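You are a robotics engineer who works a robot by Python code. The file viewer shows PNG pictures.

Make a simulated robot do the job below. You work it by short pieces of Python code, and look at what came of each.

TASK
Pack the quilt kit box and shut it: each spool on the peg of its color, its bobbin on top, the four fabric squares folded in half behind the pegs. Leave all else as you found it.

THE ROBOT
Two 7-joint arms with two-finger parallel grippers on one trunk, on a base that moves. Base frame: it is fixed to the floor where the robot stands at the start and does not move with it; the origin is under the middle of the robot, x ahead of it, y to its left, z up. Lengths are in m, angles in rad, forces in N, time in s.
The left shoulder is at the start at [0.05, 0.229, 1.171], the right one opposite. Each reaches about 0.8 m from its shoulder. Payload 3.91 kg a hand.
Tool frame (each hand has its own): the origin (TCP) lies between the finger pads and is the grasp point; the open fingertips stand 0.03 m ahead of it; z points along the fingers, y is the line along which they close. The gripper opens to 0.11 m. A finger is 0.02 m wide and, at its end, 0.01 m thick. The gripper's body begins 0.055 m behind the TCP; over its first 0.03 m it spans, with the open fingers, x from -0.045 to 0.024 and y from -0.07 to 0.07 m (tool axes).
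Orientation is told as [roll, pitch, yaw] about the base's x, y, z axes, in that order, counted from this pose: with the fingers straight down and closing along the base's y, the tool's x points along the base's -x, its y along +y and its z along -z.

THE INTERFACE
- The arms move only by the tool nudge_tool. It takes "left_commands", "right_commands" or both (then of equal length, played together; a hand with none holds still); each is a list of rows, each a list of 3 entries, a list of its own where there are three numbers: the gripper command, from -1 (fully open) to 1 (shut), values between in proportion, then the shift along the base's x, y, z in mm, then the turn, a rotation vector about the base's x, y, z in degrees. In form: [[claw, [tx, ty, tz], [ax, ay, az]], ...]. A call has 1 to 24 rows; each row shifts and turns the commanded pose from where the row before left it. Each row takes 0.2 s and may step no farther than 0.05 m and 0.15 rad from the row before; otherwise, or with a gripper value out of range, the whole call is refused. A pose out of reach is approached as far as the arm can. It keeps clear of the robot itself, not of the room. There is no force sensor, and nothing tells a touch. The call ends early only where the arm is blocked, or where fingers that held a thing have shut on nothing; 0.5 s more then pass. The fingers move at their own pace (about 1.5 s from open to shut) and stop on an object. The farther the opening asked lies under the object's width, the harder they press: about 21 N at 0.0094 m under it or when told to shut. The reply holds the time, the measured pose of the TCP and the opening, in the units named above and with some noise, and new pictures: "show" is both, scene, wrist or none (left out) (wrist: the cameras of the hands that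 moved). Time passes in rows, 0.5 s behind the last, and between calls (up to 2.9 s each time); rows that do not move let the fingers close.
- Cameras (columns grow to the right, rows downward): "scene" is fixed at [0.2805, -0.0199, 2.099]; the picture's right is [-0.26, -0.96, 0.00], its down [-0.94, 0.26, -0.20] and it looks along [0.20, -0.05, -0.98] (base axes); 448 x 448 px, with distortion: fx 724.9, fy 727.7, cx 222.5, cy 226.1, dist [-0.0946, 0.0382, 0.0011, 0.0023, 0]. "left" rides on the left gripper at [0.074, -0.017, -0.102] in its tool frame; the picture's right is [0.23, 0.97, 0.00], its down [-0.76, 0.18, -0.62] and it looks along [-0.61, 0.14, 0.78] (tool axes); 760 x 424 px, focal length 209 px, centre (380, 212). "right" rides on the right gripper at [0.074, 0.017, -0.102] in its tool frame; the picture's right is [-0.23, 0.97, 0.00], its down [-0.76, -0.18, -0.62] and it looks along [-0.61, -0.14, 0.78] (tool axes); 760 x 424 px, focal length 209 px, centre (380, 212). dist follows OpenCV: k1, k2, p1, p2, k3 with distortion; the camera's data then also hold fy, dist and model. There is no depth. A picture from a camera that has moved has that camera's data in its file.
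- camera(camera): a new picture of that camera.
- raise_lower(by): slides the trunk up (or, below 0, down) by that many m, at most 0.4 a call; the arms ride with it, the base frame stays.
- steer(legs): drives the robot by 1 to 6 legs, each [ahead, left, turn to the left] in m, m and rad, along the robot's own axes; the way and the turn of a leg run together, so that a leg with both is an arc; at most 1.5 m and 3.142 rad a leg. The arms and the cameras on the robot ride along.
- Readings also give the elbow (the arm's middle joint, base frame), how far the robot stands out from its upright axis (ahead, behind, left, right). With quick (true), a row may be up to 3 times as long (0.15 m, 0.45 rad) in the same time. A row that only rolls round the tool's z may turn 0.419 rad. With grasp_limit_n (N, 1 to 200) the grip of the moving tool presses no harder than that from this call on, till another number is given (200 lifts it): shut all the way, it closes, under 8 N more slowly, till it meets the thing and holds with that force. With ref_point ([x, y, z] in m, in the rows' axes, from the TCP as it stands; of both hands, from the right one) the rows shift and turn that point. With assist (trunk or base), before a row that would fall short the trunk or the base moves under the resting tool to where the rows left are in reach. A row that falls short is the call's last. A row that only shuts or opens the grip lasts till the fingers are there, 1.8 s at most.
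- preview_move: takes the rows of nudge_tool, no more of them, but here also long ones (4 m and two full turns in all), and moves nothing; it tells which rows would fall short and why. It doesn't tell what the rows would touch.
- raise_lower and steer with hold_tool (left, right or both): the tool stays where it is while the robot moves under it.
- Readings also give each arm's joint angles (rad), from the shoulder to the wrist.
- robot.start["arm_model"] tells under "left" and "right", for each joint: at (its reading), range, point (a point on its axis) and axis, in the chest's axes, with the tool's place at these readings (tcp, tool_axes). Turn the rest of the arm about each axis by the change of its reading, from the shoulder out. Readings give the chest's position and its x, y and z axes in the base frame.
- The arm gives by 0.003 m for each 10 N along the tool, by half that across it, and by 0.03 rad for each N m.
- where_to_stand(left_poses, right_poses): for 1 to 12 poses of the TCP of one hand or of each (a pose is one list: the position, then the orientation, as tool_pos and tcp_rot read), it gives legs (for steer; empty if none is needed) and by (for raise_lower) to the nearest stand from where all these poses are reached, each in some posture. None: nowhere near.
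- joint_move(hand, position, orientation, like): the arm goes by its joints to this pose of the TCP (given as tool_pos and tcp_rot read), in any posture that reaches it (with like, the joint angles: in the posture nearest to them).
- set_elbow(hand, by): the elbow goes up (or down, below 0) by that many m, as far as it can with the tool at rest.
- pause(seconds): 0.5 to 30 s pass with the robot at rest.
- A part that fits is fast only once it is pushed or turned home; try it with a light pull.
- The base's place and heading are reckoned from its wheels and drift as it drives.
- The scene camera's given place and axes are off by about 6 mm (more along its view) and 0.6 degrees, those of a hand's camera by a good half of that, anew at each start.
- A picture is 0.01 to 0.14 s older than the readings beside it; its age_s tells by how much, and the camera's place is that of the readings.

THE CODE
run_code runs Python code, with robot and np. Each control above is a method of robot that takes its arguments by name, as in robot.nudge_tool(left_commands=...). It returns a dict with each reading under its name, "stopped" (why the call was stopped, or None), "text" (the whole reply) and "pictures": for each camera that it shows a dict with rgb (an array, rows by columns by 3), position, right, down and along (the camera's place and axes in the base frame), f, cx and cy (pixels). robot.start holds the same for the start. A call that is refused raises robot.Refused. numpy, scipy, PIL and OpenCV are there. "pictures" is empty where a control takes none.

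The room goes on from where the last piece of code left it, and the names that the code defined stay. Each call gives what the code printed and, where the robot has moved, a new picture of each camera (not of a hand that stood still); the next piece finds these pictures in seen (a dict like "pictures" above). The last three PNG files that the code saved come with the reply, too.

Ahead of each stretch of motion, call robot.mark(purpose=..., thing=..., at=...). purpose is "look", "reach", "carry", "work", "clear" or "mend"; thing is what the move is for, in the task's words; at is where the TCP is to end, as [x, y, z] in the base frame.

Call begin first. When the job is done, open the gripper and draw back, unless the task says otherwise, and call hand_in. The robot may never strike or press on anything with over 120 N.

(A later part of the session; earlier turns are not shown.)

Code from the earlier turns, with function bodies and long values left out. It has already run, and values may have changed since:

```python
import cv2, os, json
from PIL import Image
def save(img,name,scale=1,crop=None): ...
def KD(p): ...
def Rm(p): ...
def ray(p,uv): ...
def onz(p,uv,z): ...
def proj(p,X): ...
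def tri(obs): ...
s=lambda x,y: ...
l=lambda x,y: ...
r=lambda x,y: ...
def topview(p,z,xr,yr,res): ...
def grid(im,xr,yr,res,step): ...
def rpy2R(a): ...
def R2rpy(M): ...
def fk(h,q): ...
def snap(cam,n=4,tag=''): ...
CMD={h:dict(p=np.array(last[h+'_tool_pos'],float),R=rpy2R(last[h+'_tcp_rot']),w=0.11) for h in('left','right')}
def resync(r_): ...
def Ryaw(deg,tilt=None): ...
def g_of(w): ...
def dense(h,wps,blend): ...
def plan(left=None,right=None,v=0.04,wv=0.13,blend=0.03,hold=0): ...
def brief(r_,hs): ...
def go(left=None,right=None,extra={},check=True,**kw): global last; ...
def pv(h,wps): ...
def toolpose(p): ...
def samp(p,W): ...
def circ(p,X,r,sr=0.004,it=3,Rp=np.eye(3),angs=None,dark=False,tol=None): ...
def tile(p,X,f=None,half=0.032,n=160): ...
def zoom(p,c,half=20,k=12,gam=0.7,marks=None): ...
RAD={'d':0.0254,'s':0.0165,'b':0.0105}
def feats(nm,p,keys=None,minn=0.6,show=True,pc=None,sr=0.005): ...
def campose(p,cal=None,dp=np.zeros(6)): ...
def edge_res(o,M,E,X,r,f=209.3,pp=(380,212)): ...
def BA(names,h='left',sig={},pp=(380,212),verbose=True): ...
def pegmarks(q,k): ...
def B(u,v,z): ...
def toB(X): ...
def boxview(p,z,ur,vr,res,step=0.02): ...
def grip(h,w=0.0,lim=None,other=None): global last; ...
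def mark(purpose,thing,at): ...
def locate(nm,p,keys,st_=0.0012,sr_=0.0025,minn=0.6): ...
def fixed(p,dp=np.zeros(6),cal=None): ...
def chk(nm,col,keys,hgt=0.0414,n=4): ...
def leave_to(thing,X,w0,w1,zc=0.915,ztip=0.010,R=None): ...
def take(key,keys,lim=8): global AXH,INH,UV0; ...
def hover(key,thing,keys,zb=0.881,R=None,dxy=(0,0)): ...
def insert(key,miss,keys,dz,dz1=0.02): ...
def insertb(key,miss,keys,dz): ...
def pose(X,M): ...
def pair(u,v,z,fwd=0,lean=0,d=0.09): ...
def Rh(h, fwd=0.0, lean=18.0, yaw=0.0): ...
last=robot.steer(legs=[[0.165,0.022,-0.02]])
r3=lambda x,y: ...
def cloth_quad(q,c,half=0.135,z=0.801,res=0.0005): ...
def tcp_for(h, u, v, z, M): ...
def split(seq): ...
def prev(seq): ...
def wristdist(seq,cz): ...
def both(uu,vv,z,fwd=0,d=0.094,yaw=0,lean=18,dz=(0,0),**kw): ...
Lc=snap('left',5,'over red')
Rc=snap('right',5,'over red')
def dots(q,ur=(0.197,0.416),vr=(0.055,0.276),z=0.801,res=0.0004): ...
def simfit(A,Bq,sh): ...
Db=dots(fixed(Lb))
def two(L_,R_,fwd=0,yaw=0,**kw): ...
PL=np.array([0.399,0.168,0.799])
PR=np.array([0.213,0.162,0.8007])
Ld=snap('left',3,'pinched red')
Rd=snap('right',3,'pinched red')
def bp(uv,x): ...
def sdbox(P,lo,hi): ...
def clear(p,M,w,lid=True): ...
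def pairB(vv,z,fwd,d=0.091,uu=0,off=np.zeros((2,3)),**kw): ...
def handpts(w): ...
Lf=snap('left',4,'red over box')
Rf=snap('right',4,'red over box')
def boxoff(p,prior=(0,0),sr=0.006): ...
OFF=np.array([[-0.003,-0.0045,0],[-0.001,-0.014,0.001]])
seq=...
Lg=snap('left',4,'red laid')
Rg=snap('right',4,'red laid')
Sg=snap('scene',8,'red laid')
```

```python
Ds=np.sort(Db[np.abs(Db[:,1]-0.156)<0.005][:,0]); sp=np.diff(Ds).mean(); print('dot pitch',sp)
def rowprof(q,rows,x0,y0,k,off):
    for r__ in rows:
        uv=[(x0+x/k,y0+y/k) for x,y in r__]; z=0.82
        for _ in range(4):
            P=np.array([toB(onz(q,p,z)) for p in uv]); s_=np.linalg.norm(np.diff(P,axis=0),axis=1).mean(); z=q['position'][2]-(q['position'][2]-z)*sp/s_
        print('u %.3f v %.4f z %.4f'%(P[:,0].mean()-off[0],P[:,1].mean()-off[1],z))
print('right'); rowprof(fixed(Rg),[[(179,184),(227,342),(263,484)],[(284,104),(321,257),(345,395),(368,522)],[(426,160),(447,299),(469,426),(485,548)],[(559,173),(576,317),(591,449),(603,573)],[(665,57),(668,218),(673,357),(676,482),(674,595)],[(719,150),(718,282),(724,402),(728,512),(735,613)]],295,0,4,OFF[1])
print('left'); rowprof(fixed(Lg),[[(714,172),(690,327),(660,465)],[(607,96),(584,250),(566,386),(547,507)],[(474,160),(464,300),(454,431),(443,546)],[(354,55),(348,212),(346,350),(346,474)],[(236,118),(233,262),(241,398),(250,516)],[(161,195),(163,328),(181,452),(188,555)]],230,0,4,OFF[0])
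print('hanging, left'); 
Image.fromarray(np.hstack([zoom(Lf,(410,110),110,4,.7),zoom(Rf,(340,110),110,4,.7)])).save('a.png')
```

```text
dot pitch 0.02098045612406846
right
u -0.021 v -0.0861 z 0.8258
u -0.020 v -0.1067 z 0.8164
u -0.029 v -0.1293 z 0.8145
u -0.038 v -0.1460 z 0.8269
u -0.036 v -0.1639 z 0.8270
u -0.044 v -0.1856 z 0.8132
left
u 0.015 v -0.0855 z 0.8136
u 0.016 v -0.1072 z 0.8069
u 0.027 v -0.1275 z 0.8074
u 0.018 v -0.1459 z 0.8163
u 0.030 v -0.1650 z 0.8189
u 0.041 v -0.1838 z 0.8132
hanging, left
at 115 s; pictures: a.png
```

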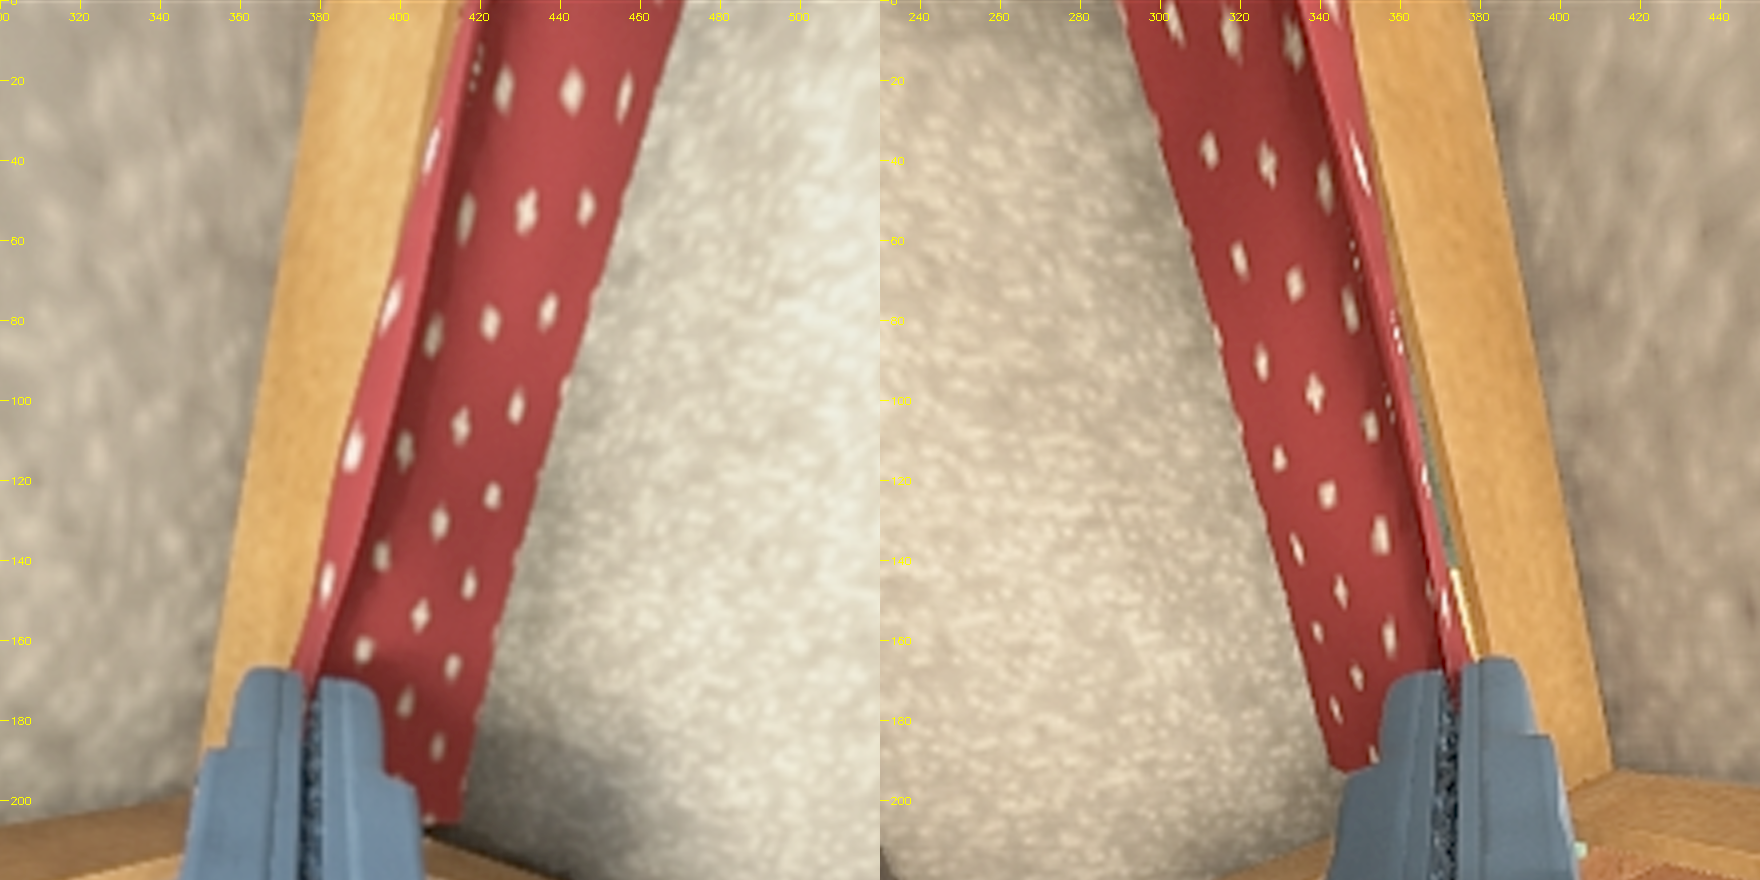

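```python
OFF=np.array([[-0.003,-0.0045,0],[0.0,-0.013,0.001]])
mark('mend','red fabric square',pairB(-.082,.819,14,off=OFF)[0]['p'])
seq=[pairB(-0.125,0.885,25,off=OFF,v=0.025),pairB(-0.165,0.925,30,off=OFF,v=0.02),pairB(-0.193,0.925,32,off=OFF,v=0.012)]
go(**split(seq),blend=0.012)
Lh=snap('left',4,'red hanging again'); Rh_=snap('right',4,'red hanging again'); Sh=snap('scene',6,'red hanging again')
Image.fromarray(np.hstack([zoom(Lh,(410,110),110,4,.7),zoom(Rh_,(340,110),110,4,.7)])).save('a.png')
Image.fromarray(zoom(Sh,(170,215),75,6,.7)).save('b.png')
```

```text
rows 9
left t 117.0 pos [0.6557 0.0053 0.9515] err mm [-0.9 -0.4 -0.3] rot err deg [ 0.01 -0.07 -0.2 ] w 0.002 q [1.47, -0.052, -1.634, 0.819, -1.854, 0.869, -0.689] elb [0.9009, 0.332, 1.1391] chest z 1.1707
right t 117.0 pos [ 0.4793 -0.0202  0.9528] err mm [-0.4 -0.7 -0. ] rot err deg [ 0.04 -0.1   0.18] w 0.002 q [1.689, 0.698, -2.023, 1.157, -1.18, 0.644, -1.347] elb [0.291, 0.331, 1.191] chest z 1.1707
at 117 s; pictures: scene, right, left, a.png, b.png
```

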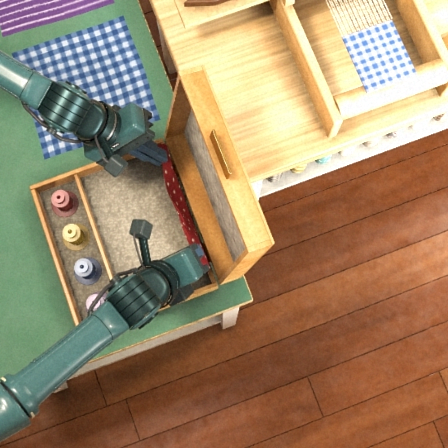

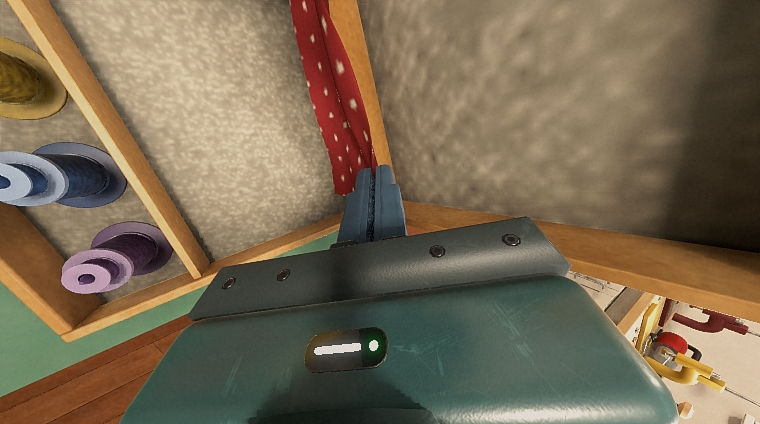

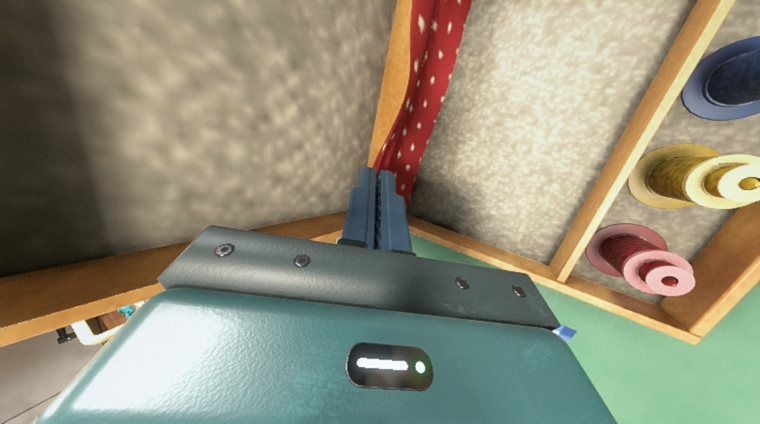

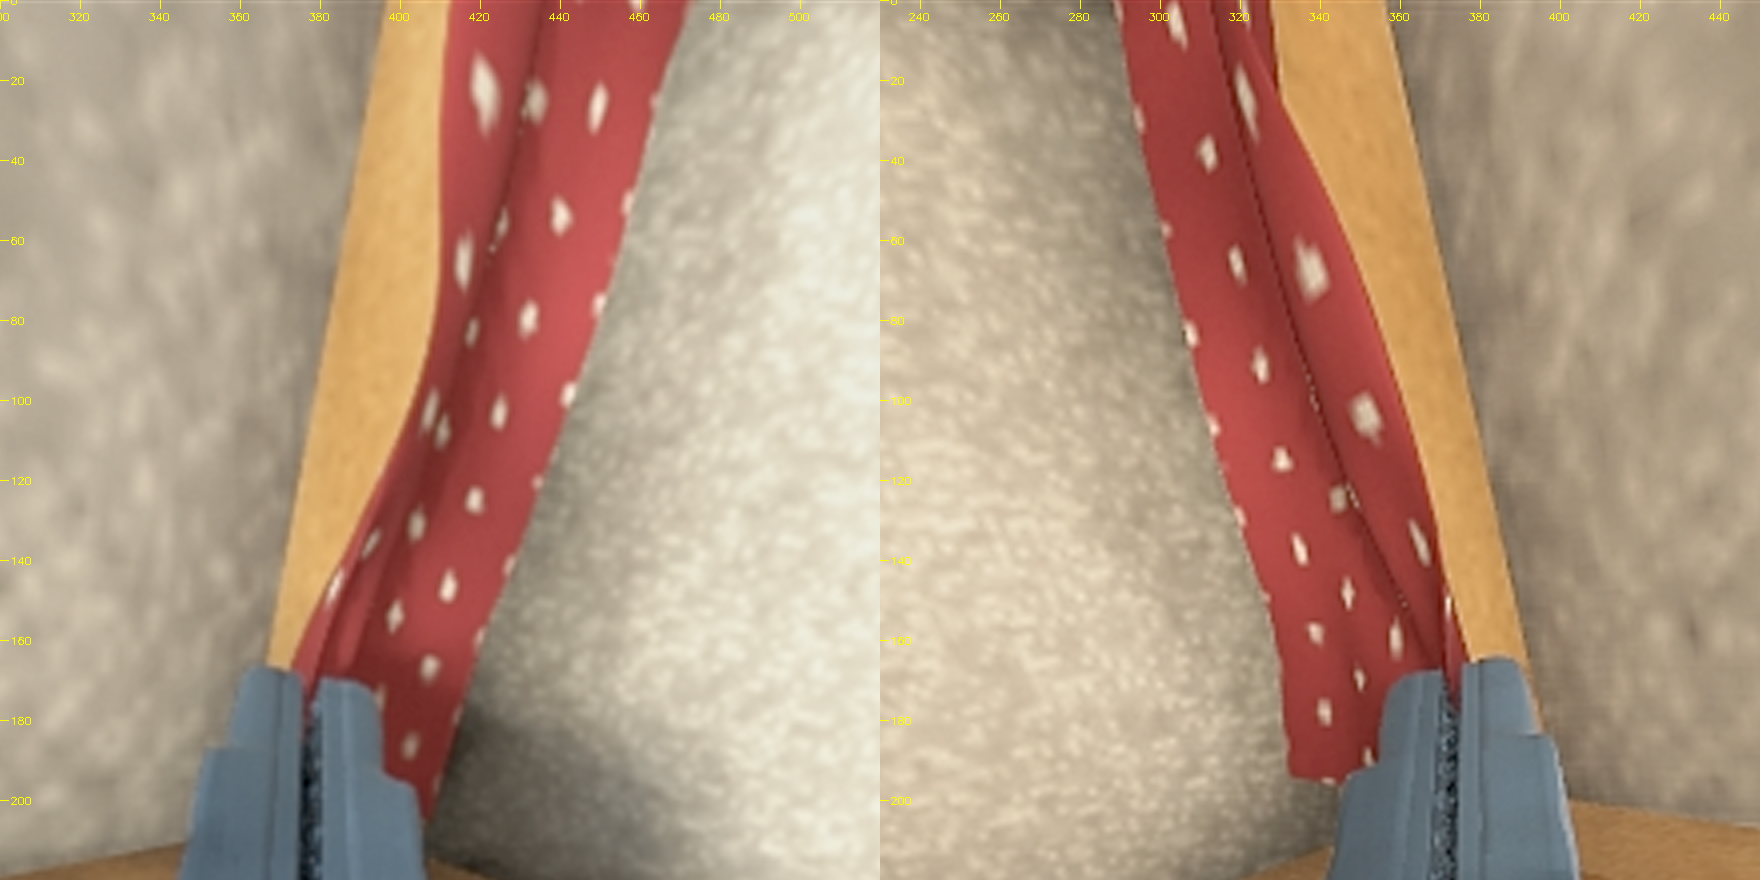

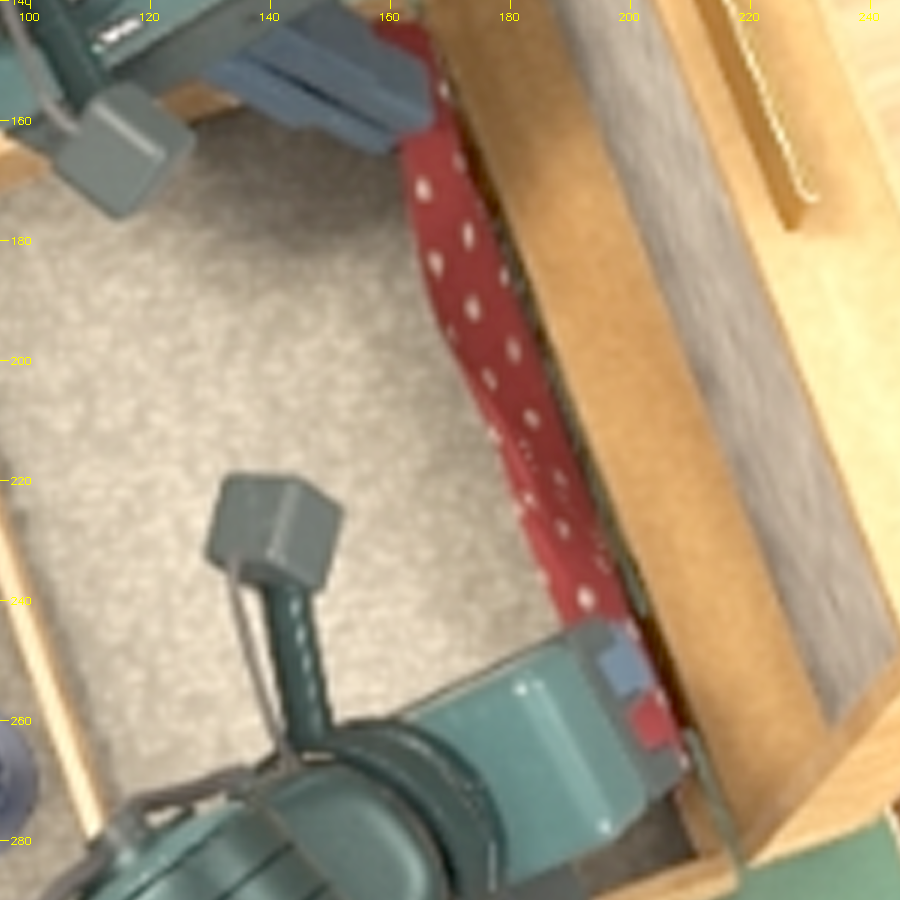

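```python
print('left now'); rowprof(fixed(Lh),[[(655,101),(628,204),(599,301),(569,394),(537,482),(510,564)],[(598,106),(561,215),(528,318),(500,412),(475,500),(448,587),(430,667),(410,745)],[(536,101),(503,222),(472,332),(443,432),(417,527),(395,615)]],300,0,4,OFF[0])
print('right now'); rowprof(fixed(Rh_),[[(259,121),(286,231),(311,334),(335,427),(360,516)],[(297,25),(328,153),(357,264),(381,366),(402,459),(420,548),(436,632),(444,711)]],230,0,4,OFF[1])
print('left before'); rowprof(fixed(Lf),[[(625,93),(586,207),(548,312),(516,406),(492,497),(470,584),(453,666),(437,747)],[(572,92),(528,211),(491,324),(461,426),(440,522),(421,613),(405,703)],[(505,91),(466,218),(434,339),(406,450),(381,555),(364,650)]],300,0,4,OFF[0])
print('right before'); rowprof(fixed(Rf),[[(330,150),(359,259),(382,362),(401,458),(417,548),(438,632),(456,710)],[(366,30),(388,163),(415,283),(435,393),(448,494),(461,590),(476,677)],[(413,43),(446,186),(471,312),(487,428),(501,536),(509,637)]],230,0,4,OFF[1])
Image.fromarray(np.hstack([boxview(p,0.803,(0.16,0.45),(0.02,0.32),0.0005,0.02) for p in(fixed(Ld),fixed(Rd))])).save('a.png')
```

```text
left now
u -0.008 v -0.1906 z 0.8202
u 0.022 v -0.1997 z 0.8407
u 0.010 v -0.2050 z 0.8597
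right now
u 0.009 v -0.1885 z 0.8372
u -0.012 v -0.1974 z 0.8496
left before
u 0.024 v -0.1716 z 0.8524
u 0.023 v -0.1771 z 0.8717
u 0.021 v -0.1825 z 0.8906
right before
u -0.022 v -0.1709 z 0.8582
u -0.014 v -0.1749 z 0.8822
u -0.015 v -0.1783 z 0.9024
at 117 s; pictures: a.png
```

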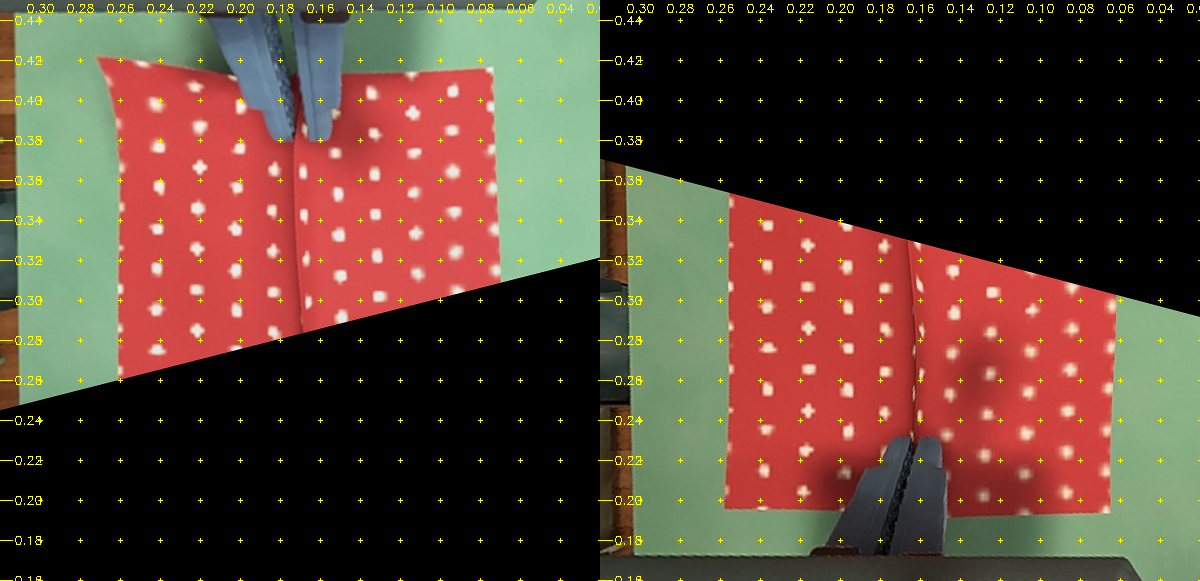

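```python
def pairB(vv,z,fwd,d=0.0922,uu=0,off=np.zeros((2,3)),**kw): return two(np.array([uu+d,vv,z])+off[0],np.array([uu-d,vv,z])+off[1],fwd,**kw)
mark('mend','red fabric square',pairB(-.165,.822,25,off=OFF)[0]['p'])
prev([pairB(-0.018,0.96,20,off=OFF),pairB(-0.165,0.822,25,off=OFF),pairB(-0.18,0.825,25,off=OFF),pairB(-0.165,0.822,20,off=OFF)])
go(**split([pairB(-0.11,0.962,25,off=OFF,v=0.03),pairB(-0.04,0.962,20,off=OFF,v=0.025),pairB(-0.018,0.96,20,off=OFF,v=0.012)]),blend=0.02)
Li=snap('left',4,'red over slot'); Ri=snap('right',4,'red over slot'); Si=snap('scene',6,'red over slot')
Image.fromarray(np.hstack([zoom(Li,(390,110),110,4,.7),zoom(Ri,(360,110),110,4,.7)])).save('a.png')
Image.fromarray(zoom(Si,(95,235),75,6,.7)).save('b.png')
```

```text
every row is in reach
rows 9
left t 119.5 pos [0.6414 0.1738 0.9897] err mm [-0.6 -0.3 -0. ] rot err deg [-0.14  0.02  0.2 ] w 0.002 q [1.585, 0.199, -1.625, 1.604, -1.859, 1.154, -0.152] elb [0.9779, 0.3389, 1.174] chest z 1.1709
right t 119.5 pos [0.4622 0.1479 0.9906] err mm [-0.4 -0.8 -0.1] rot err deg [-0.16  0.12 -0.04] w 0.002 q [2.002, 1.082, -2.149, 1.866, -1.412, 0.869, -0.923] elb [0.201, 0.4209, 1.2279] chest z 1.1709
at 120 s; pictures: scene, right, left, a.png, b.png
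```

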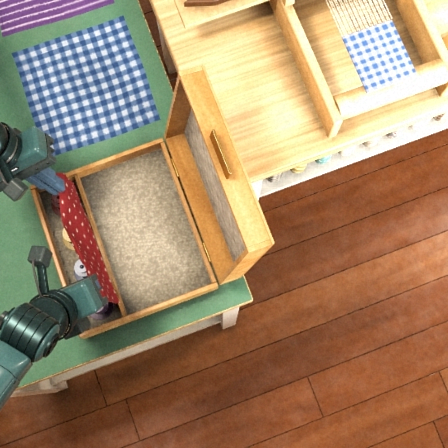

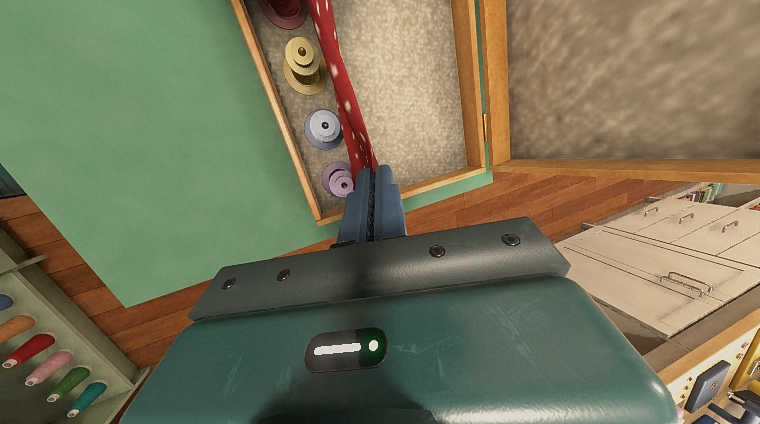

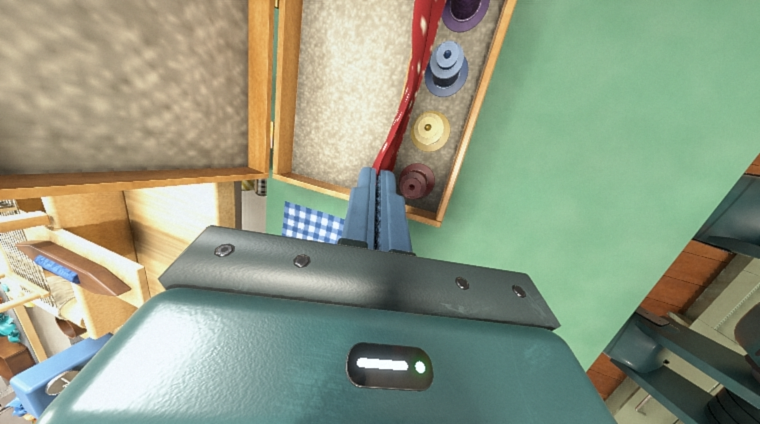

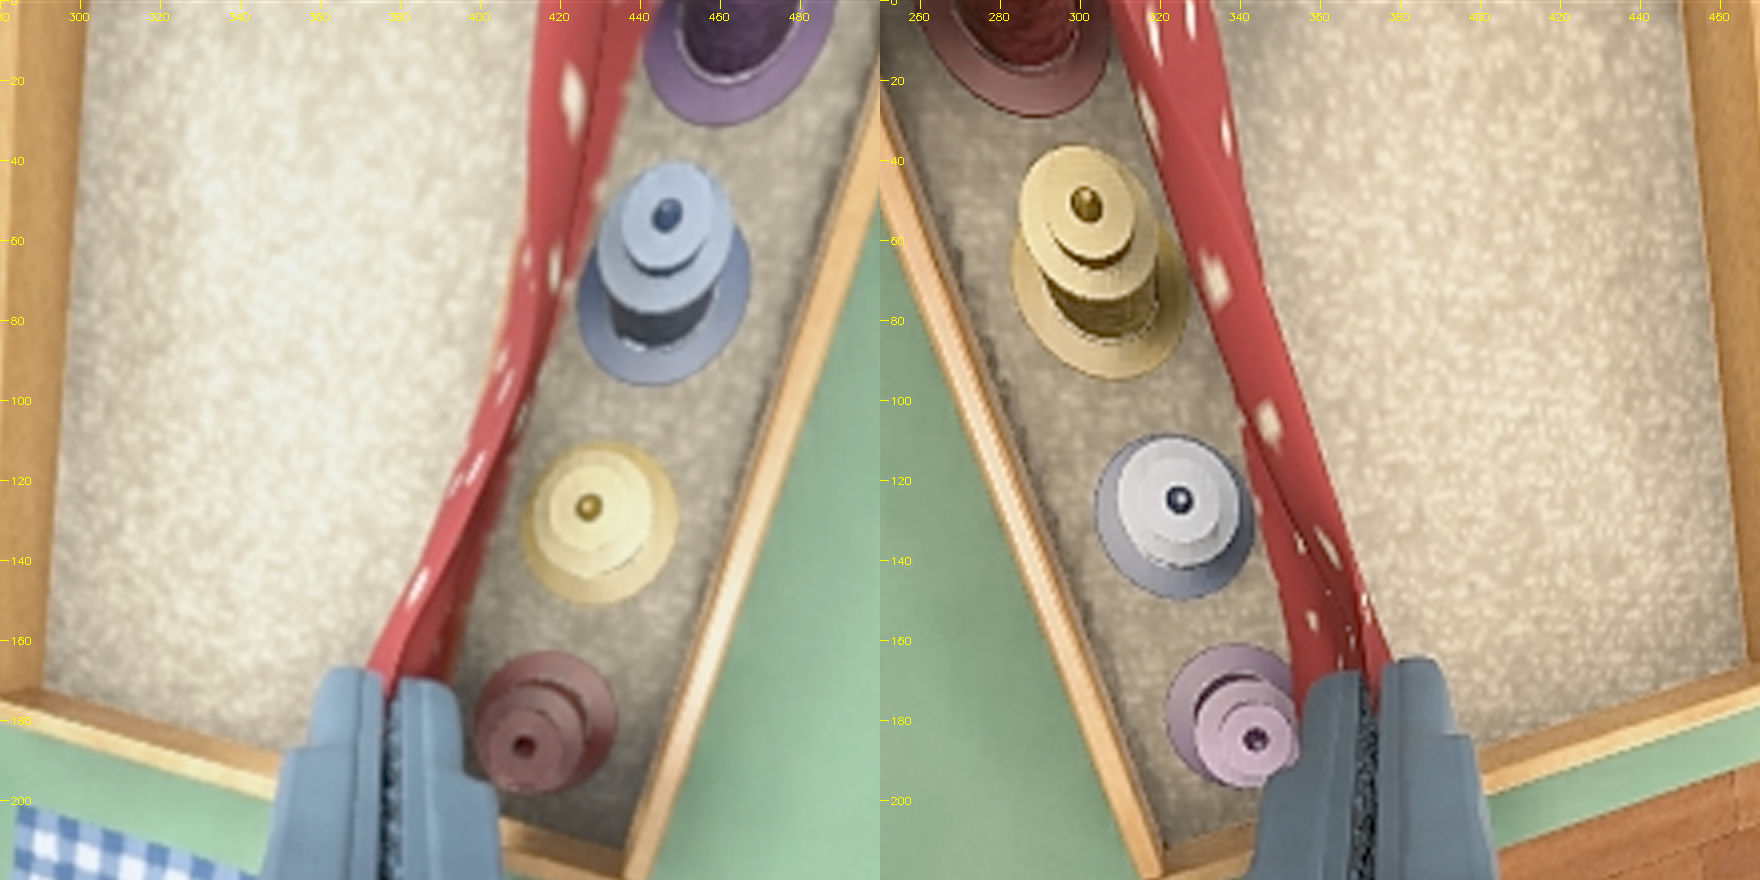

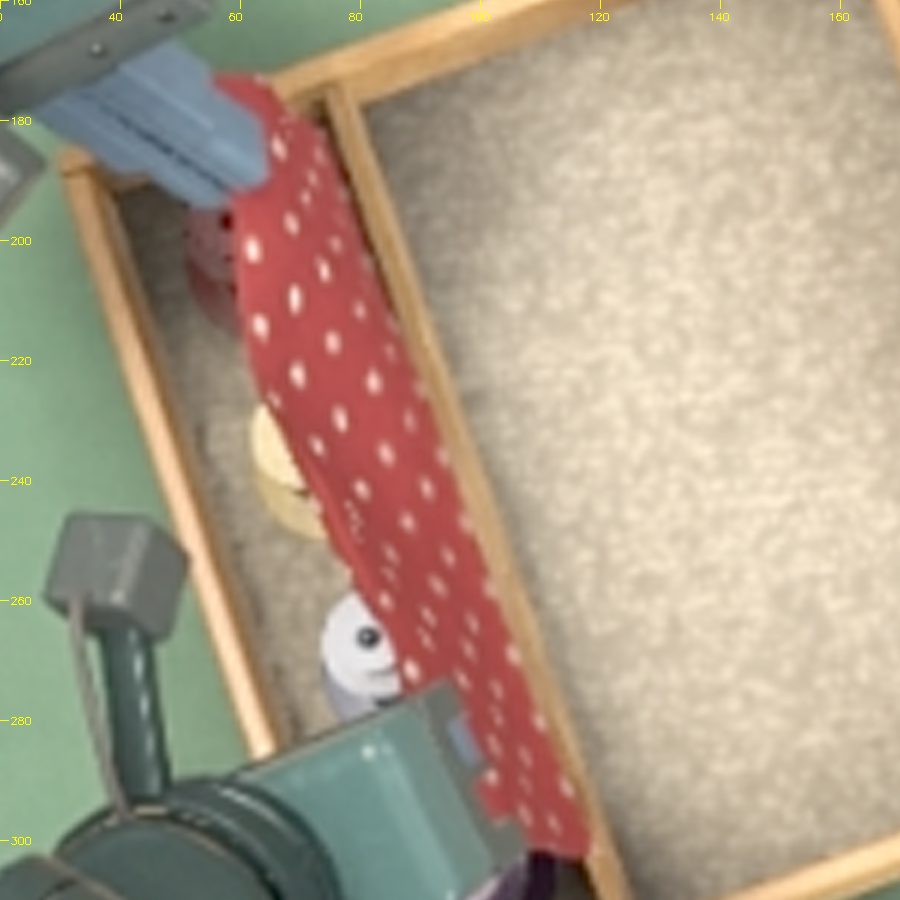

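```python
seq=[pairB(-0.009,0.953,20,off=OFF,v=0.008),pairB(-0.011,0.932,20,off=OFF,v=0.01),pairB(-0.03,0.915,21,off=OFF,v=0.012),pairB(-0.075,0.882,22,off=OFF,v=0.018),pairB(-0.125,0.848,24,off=OFF,v=0.018),pairB(-0.165,0.823,25,off=OFF,v=0.014)]
print([clear(x['p'],x['R'],0.02) for x in pairB(-0.165,0.823,25)],[clear(x['p'],x['R'],0.02) for x in pairB(-0.075,0.882,22)])
go(**split(seq),blend=0.008)
Lj=snap('left',4,'red laid 2'); Rj=snap('right',4,'red laid 2'); Sj=snap('scene',6,'red laid 2')
Image.fromarray(np.hstack([boxview(p,0.813,(-0.17,0.17),(-0.25,0.07),0.0005,0.02) for p in(fixed(Lj),fixed(Rj))])).save('a.png')
Image.fromarray(zoom(Sj,(145,232),80,6,1.0)).save('b.png')
```

```text
[('back', np.float64(15.9)), ('back', np.float64(15.9))] [('divider', np.float64(32.4)), ('divider', np.float64(32.4))]
rows 17
left t 124.1 pos [0.6555 0.0302 0.8513] err mm [-0.  -0.1 -0.4] rot err deg [-0.23 -0.04 -0.19] w 0.002 q [1.304, -0.096, -1.656, 0.703, -1.82, 0.806, -0.761] elb [0.8861, 0.3421, 1.0891] chest z 1.1709
right t 124.1 pos [0.4759 0.0051 0.8531] err mm [-0.3  0.2  0.4] rot err deg [-0.29 -0.02 -0.01] w 0.0021 q [1.459, 0.672, -1.927, 1.077, -1.229, 0.646, -1.382] elb [0.2978, 0.3292, 1.1359] chest z 1.1709
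at 124 s; pictures: scene, right, left, a.png, b.png
```

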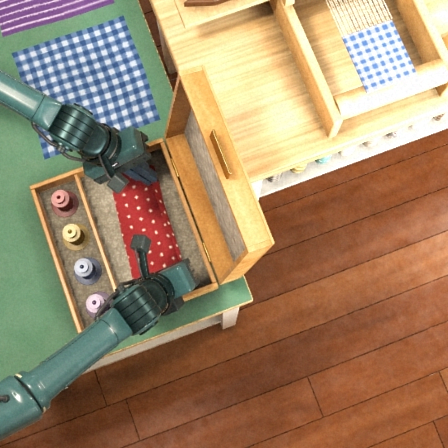

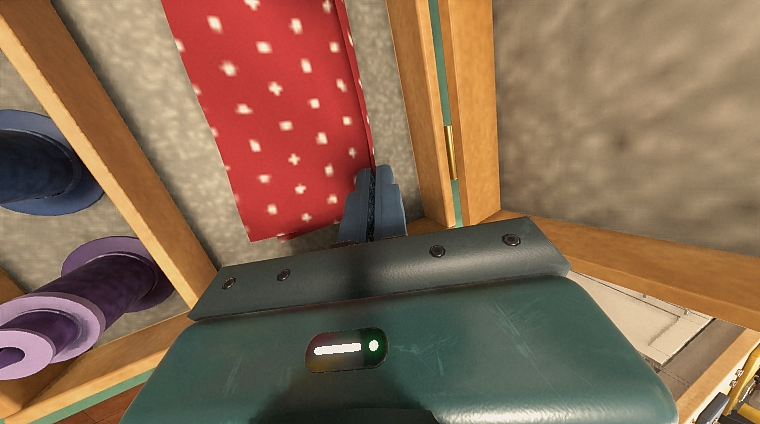

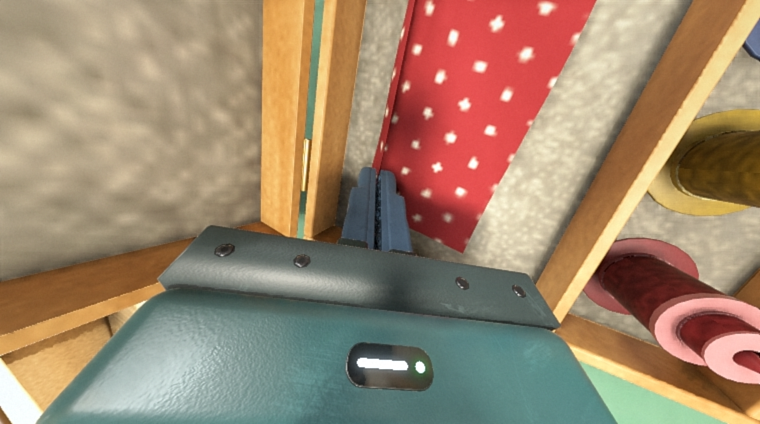

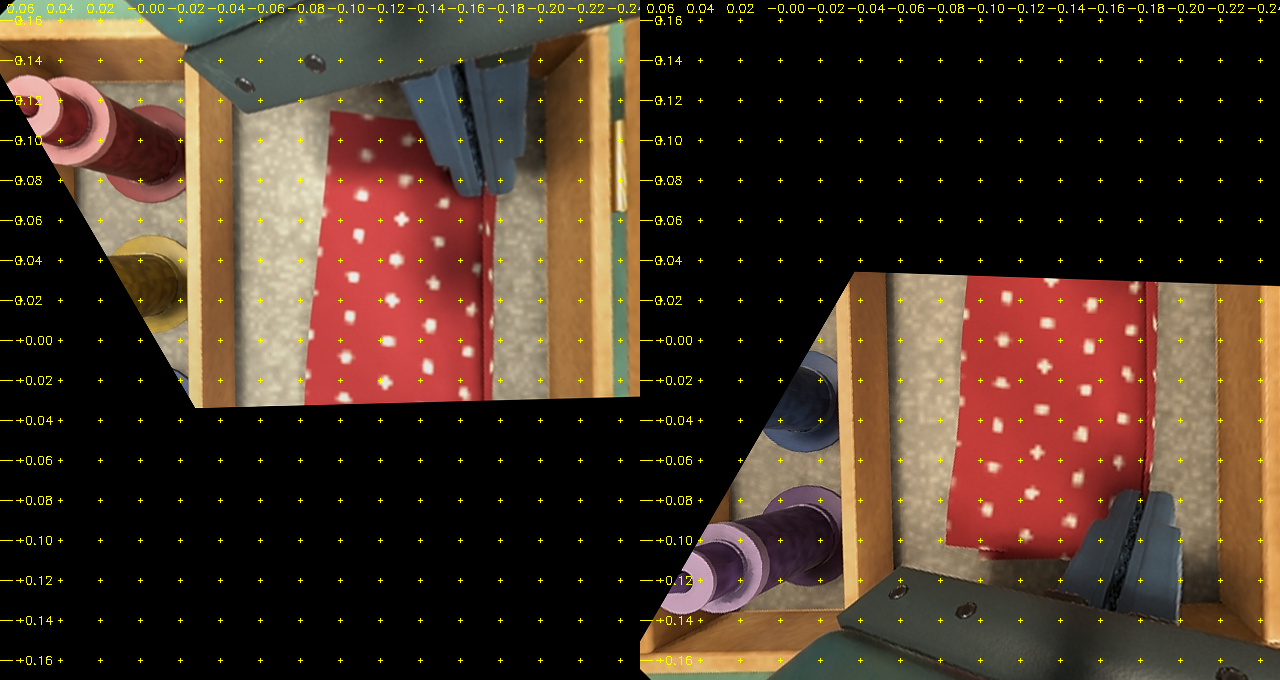

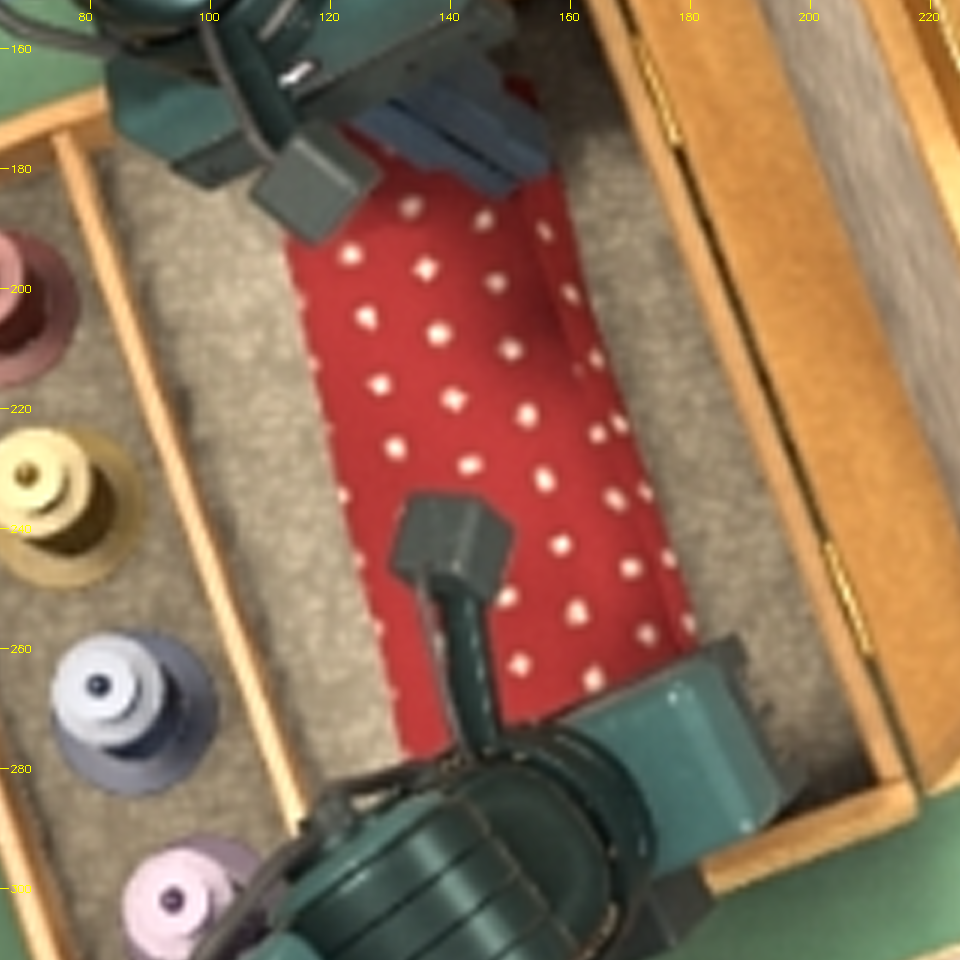

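```python
mark('clear','red fabric square',pairB(-.165,.88,25,off=OFF)[0]['p'])
grip('left',0.02,other='right')
BL=np.array([0.400-0.003,-0.1058-0.002,0.825]); BR=np.array([0.214,-0.1033-0.011,0.827])
def relseq(z0,v0=-0.165):
    return [pairB(v0-0.009,z0+0.006,25,off=OFF,v=0.012,b=0.004),pairB(v0-0.009,z0+0.04,25,off=OFF,v=0.02,b=0.012)]
seq=relseq(0.823)+[pairB(-0.13,0.905,15,uu=0.05,off=OFF,v=0.03),two(BL*[1,1,0]+[0,0,.895],BR*[1,1,0]+[0,0,.895],w=0.05),two(BL,BR,v=0.025)]
print([[clear(x['p'],x['R'],0.02) for x in s_] for s_ in seq]); prev(seq+[two(BL-[0,0,.027],BR-[0,0,.027])])
go(**split(seq[:2]),blend=0.03) if False else None
mark('reach','blue fabric square',two(BL-[0,0,.026],BR)[0]['p'])
go(**split(seq),blend=0.03)
Lk=snap('left',4,'over blue'); Rk=snap('right',4,'over blue'); Sk=snap('scene',6,'red in')
Image.fromarray(np.hstack([boxview(p,0.8015,(0.16,0.45),(-0.26,0.04),0.0005,0.02) for p in(fixed(Lk),fixed(Rk))])).save('a.png')
Image.fromarray(zoom(Sk,(145,232),80,6,1.0)).save('b.png')
```

```text
left t 124.9 pos [0.6559 0.0304 0.8513] err mm [ 0.4  0.1 -0.4] rot err deg [-0.23 -0.04 -0.19] w 0.0199 q [1.304, -0.096, -1.658, 0.705, -1.82, 0.806, -0.761] elb [0.8861, 0.3421, 1.0891] chest z 1.171
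right t 124.9 pos [0.4757 0.0033 0.8561] err mm [-0.5 -1.6  3.4] rot err deg [-0.45 -0.05 -0.06] w 0.0195 q [1.461, 0.672, -1.923, 1.073, -1.225, 0.648, -1.386] elb [0.298, 0.3281, 1.136] chest z 1.171
[[('back', np.float64(2.4)), ('back', np.float64(-3.2))], [('lid', np.float64(14.6)), ('lid', np.float64(6.4))], [('side', np.float64(53.8)), ('lid', np.float64(53.2))], [('side', np.float64(241.4)), ('lid', np.float64(57.9))], [('side', np.float64(235.0)), ('lid', np.float64(46.1))]]
every row is in reach
rows 16
left t 128.6 pos [0.9575 0.107  0.8564] err mm [ 0.1 -0.3 -0.2] rot err deg [-0.24  0.2  -0.1 ] w 0.0498 q [1.304, 0.592, -1.522, 0.991, -1.396, 1.25, -1.248] elb [1.0878, 0.3979, 1.1] chest z 1.1704
right t 128.6 pos [0.7763 0.0835 0.8584] err mm [-0.  -0.2 -0.2] rot err deg [-0.1  -0.12  0.  ] w 0.0503 q [1.433, -0.11, -1.923, 0.559, -1.077, 1.093, -1.012] elb [0.5331, 0.3012, 1.1221] chest z 1.1704
at 129 s; pictures: scene, right, left, a.png, b.png
```

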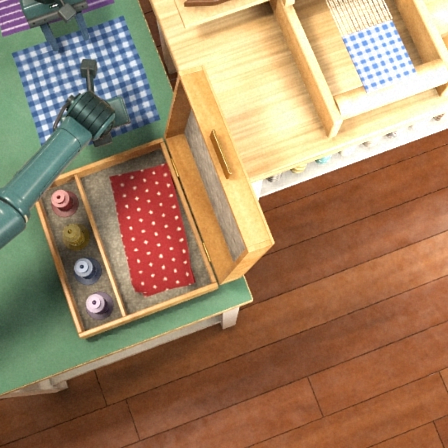

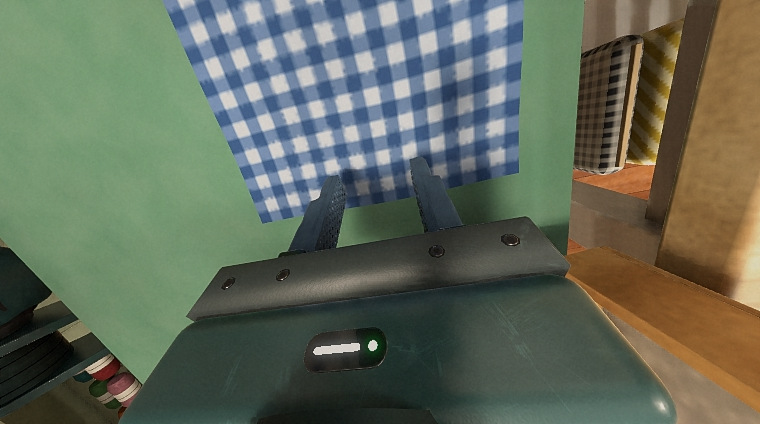

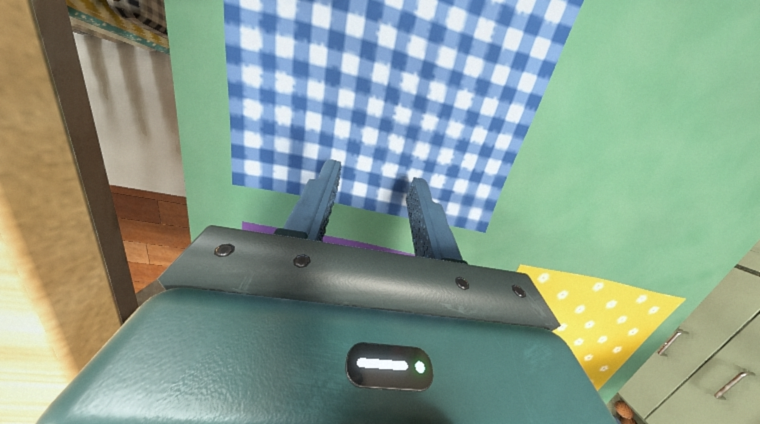

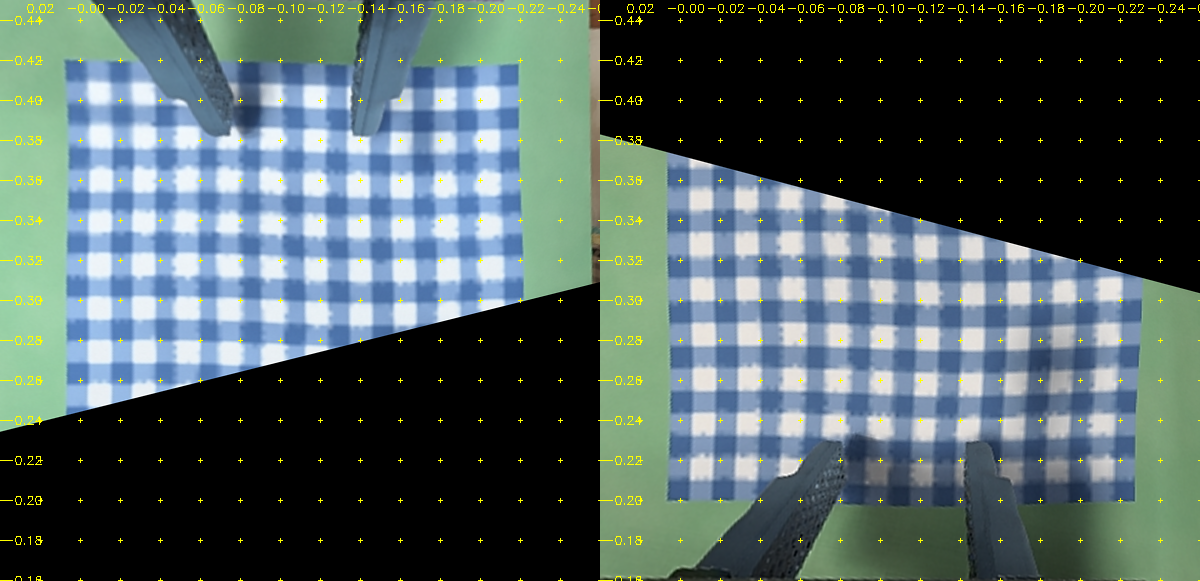

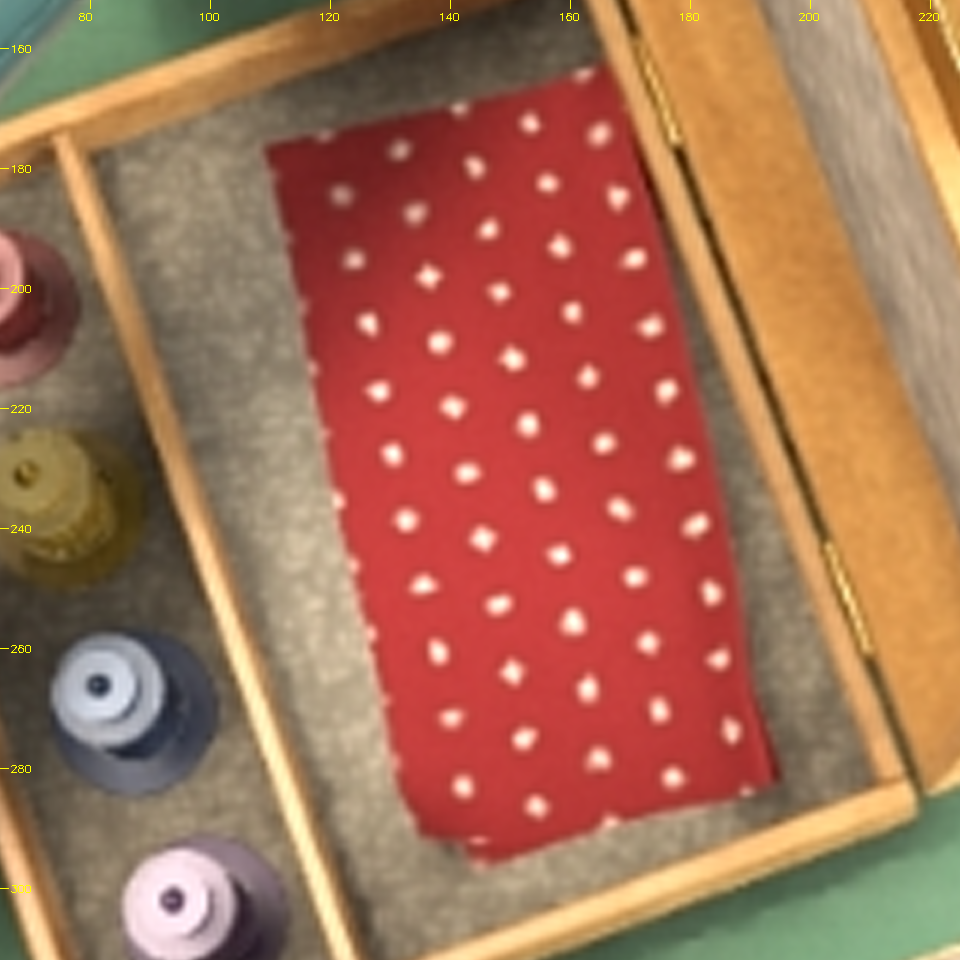

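```python
def edge_meas(q,h,c,z0,W=0.228):
    # side edges of the square near this hand -> midline, cloth height, outer edge, as this hand tells them
    sg=1 if h=='left' else -1; z=z0
    for it in range(3):
        ur=(c[0]-0.14,c[0]+0.14); vr=(c[1]-0.135,c[1]+0.135); res=0.0004
        f=cv2.GaussianBlur(boxview(q,z,ur,vr,res,0),(0,0),1).astype(float)
        green=(f[...,1]>f[...,0]*1.10)&(f[...,1]>f[...,2]*1.04)
        def run(line,i0,stp):
            i=i0
            while 0<=i<len(line) and not line[i:i+5*stp:stp].all(): i+=stp
            return i-stp*0.5
        a=[];b=[]
        for uu in c[0]+sg*np.linspace(0.06,0.10,9):
            r__=int((ur[1]-uu)/res); a.append(vr[1]-run(green[r__],int((0.135-0.095)/res),-1)*res); b.append(vr[1]-run(green[r__],int((0.135+0.095)/res),1)*res)
        a=np.median(a);b=np.median(b); hc=q['position'][2]
        e=[ur[1]-run(green[:,int((vr[1]-vv)/res)],int((0.14-sg*0.09)/res),-sg)*res for vv in(a+b)/2+np.array([-.095,-.085,.085,.095])]
        zn=hc-(hc-z)*W/(a-b); out=dict(mid=(a+b)/2,z=zn,edge=np.median(e),w=a-b); z=zn
    return out
print('red check',edge_meas(fixed(Lc),'left',(.307,.168),.8015),edge_meas(fixed(Rc),'right',(.307,.163),.8015))
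ml=edge_meas(fixed(Lk),'left',(.307,-.106),.8015); mr=edge_meas(fixed(Rk),'right',(.309,-.111),.804); print(ml,mr)
```

```text
red check {'mid': np.float64(0.16760000000000005), 'z': np.float64(0.8011939490521826), 'edge': np.float64(0.4178), 'w': np.float64(0.22800000000000004)} {'mid': np.float64(0.16140000000000004), 'z': np.float64(0.8024244737047834), 'edge': np.float64(0.19119999999999998), 'w': np.float64(0.22799999999999998)}
{'mid': np.float64(-0.1064), 'z': np.float64(0.8002707934715615), 'edge': np.float64(0.4194), 'w': np.float64(0.22799999999999998)} {'mid': np.float64(-0.1114), 'z': np.float64(0.8055301312983489), 'edge': np.float64(0.2006), 'w': np.float64(0.22799999999999998)}
at 129 s; pictures: none, as the robot has not moved
```

```python
def pinch(ml,mr,thing,yaw=0,press=0.0015):
    global PL,PR
    PL=np.array([ml['edge']-0.02,ml['mid'],ml['z']-press]); PR=np.array([mr['edge']+0.02,mr['mid'],mr['z']-press])
    mark('reach',thing,two(PL,PR,yaw=yaw)[0]['p'])
    go(**split([two(PL+[0,0,.007],PR+[0,0,.007],yaw=yaw,v=0.012),two(PL,PR,yaw=yaw,v=0.005)]),blend=0)
    e=[last[h+'_tool_pos'][2]-CMD[h]['p'][2] for h in('left','right')]
    if min(e)<0.001: print('light contact',e); return False
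    mark('work',thing,CMD['left']['p']); grip('left',0.0,200,other='right'); return True
pinch(ml,mr,'blue fabric square')
Ld2=snap('left',3,'pinched blue'); Rd2=snap('right',3,'pinched blue')
Image.fromarray(np.hstack([boxview(p,z,(0.16,0.45),(-0.26,0.04),0.0005,0.02) for p,z in((fixed(Ld2),.801),(fixed(Rd2),.806))])).save('a.png')
```

```text
rows 5
left t 129.9 pos [0.96   0.1089 0.8342] err mm [ 0.3 -0.   3.8] rot err deg [-0.3   0.25 -0.08] w 0.05 q [1.264, 0.574, -1.522, 0.946, -1.398, 1.216, -1.286] elb [1.0831, 0.3981, 1.09] chest z 1.1707
right t 129.9 pos [0.7821 0.0873 0.8392] err mm [-0.5  0.1  3.5] rot err deg [-0.32 -0.14 -0.13] w 0.05 q [1.384, -0.155, -1.925, 0.482, -1.084, 1.079, -1.042] elb [0.5458, 0.308, 1.1079] chest z 1.1707
left t 135.1 pos [0.9595 0.108  0.8337] err mm [-0.2 -0.9  3.3] rot err deg [-0.19  0.32 -0.23] w 0.0024 q [1.264, 0.569, -1.52, 0.942, -1.398, 1.218, -1.288] elb [1.0819, 0.397, 1.0889] chest z 1.1705
right t 135.1 pos [0.7827 0.0861 0.8392] err mm [ 0.1 -1.1  3.5] rot err deg [-0.15 -0.12  0.16] w 0.0046 q [1.381, -0.166, -1.92, 0.456, -1.08, 1.091, -1.058] elb [0.549, 0.309, 1.1059] chest z 1.1705
at 135 s; pictures: scene, right, left, a.png
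```

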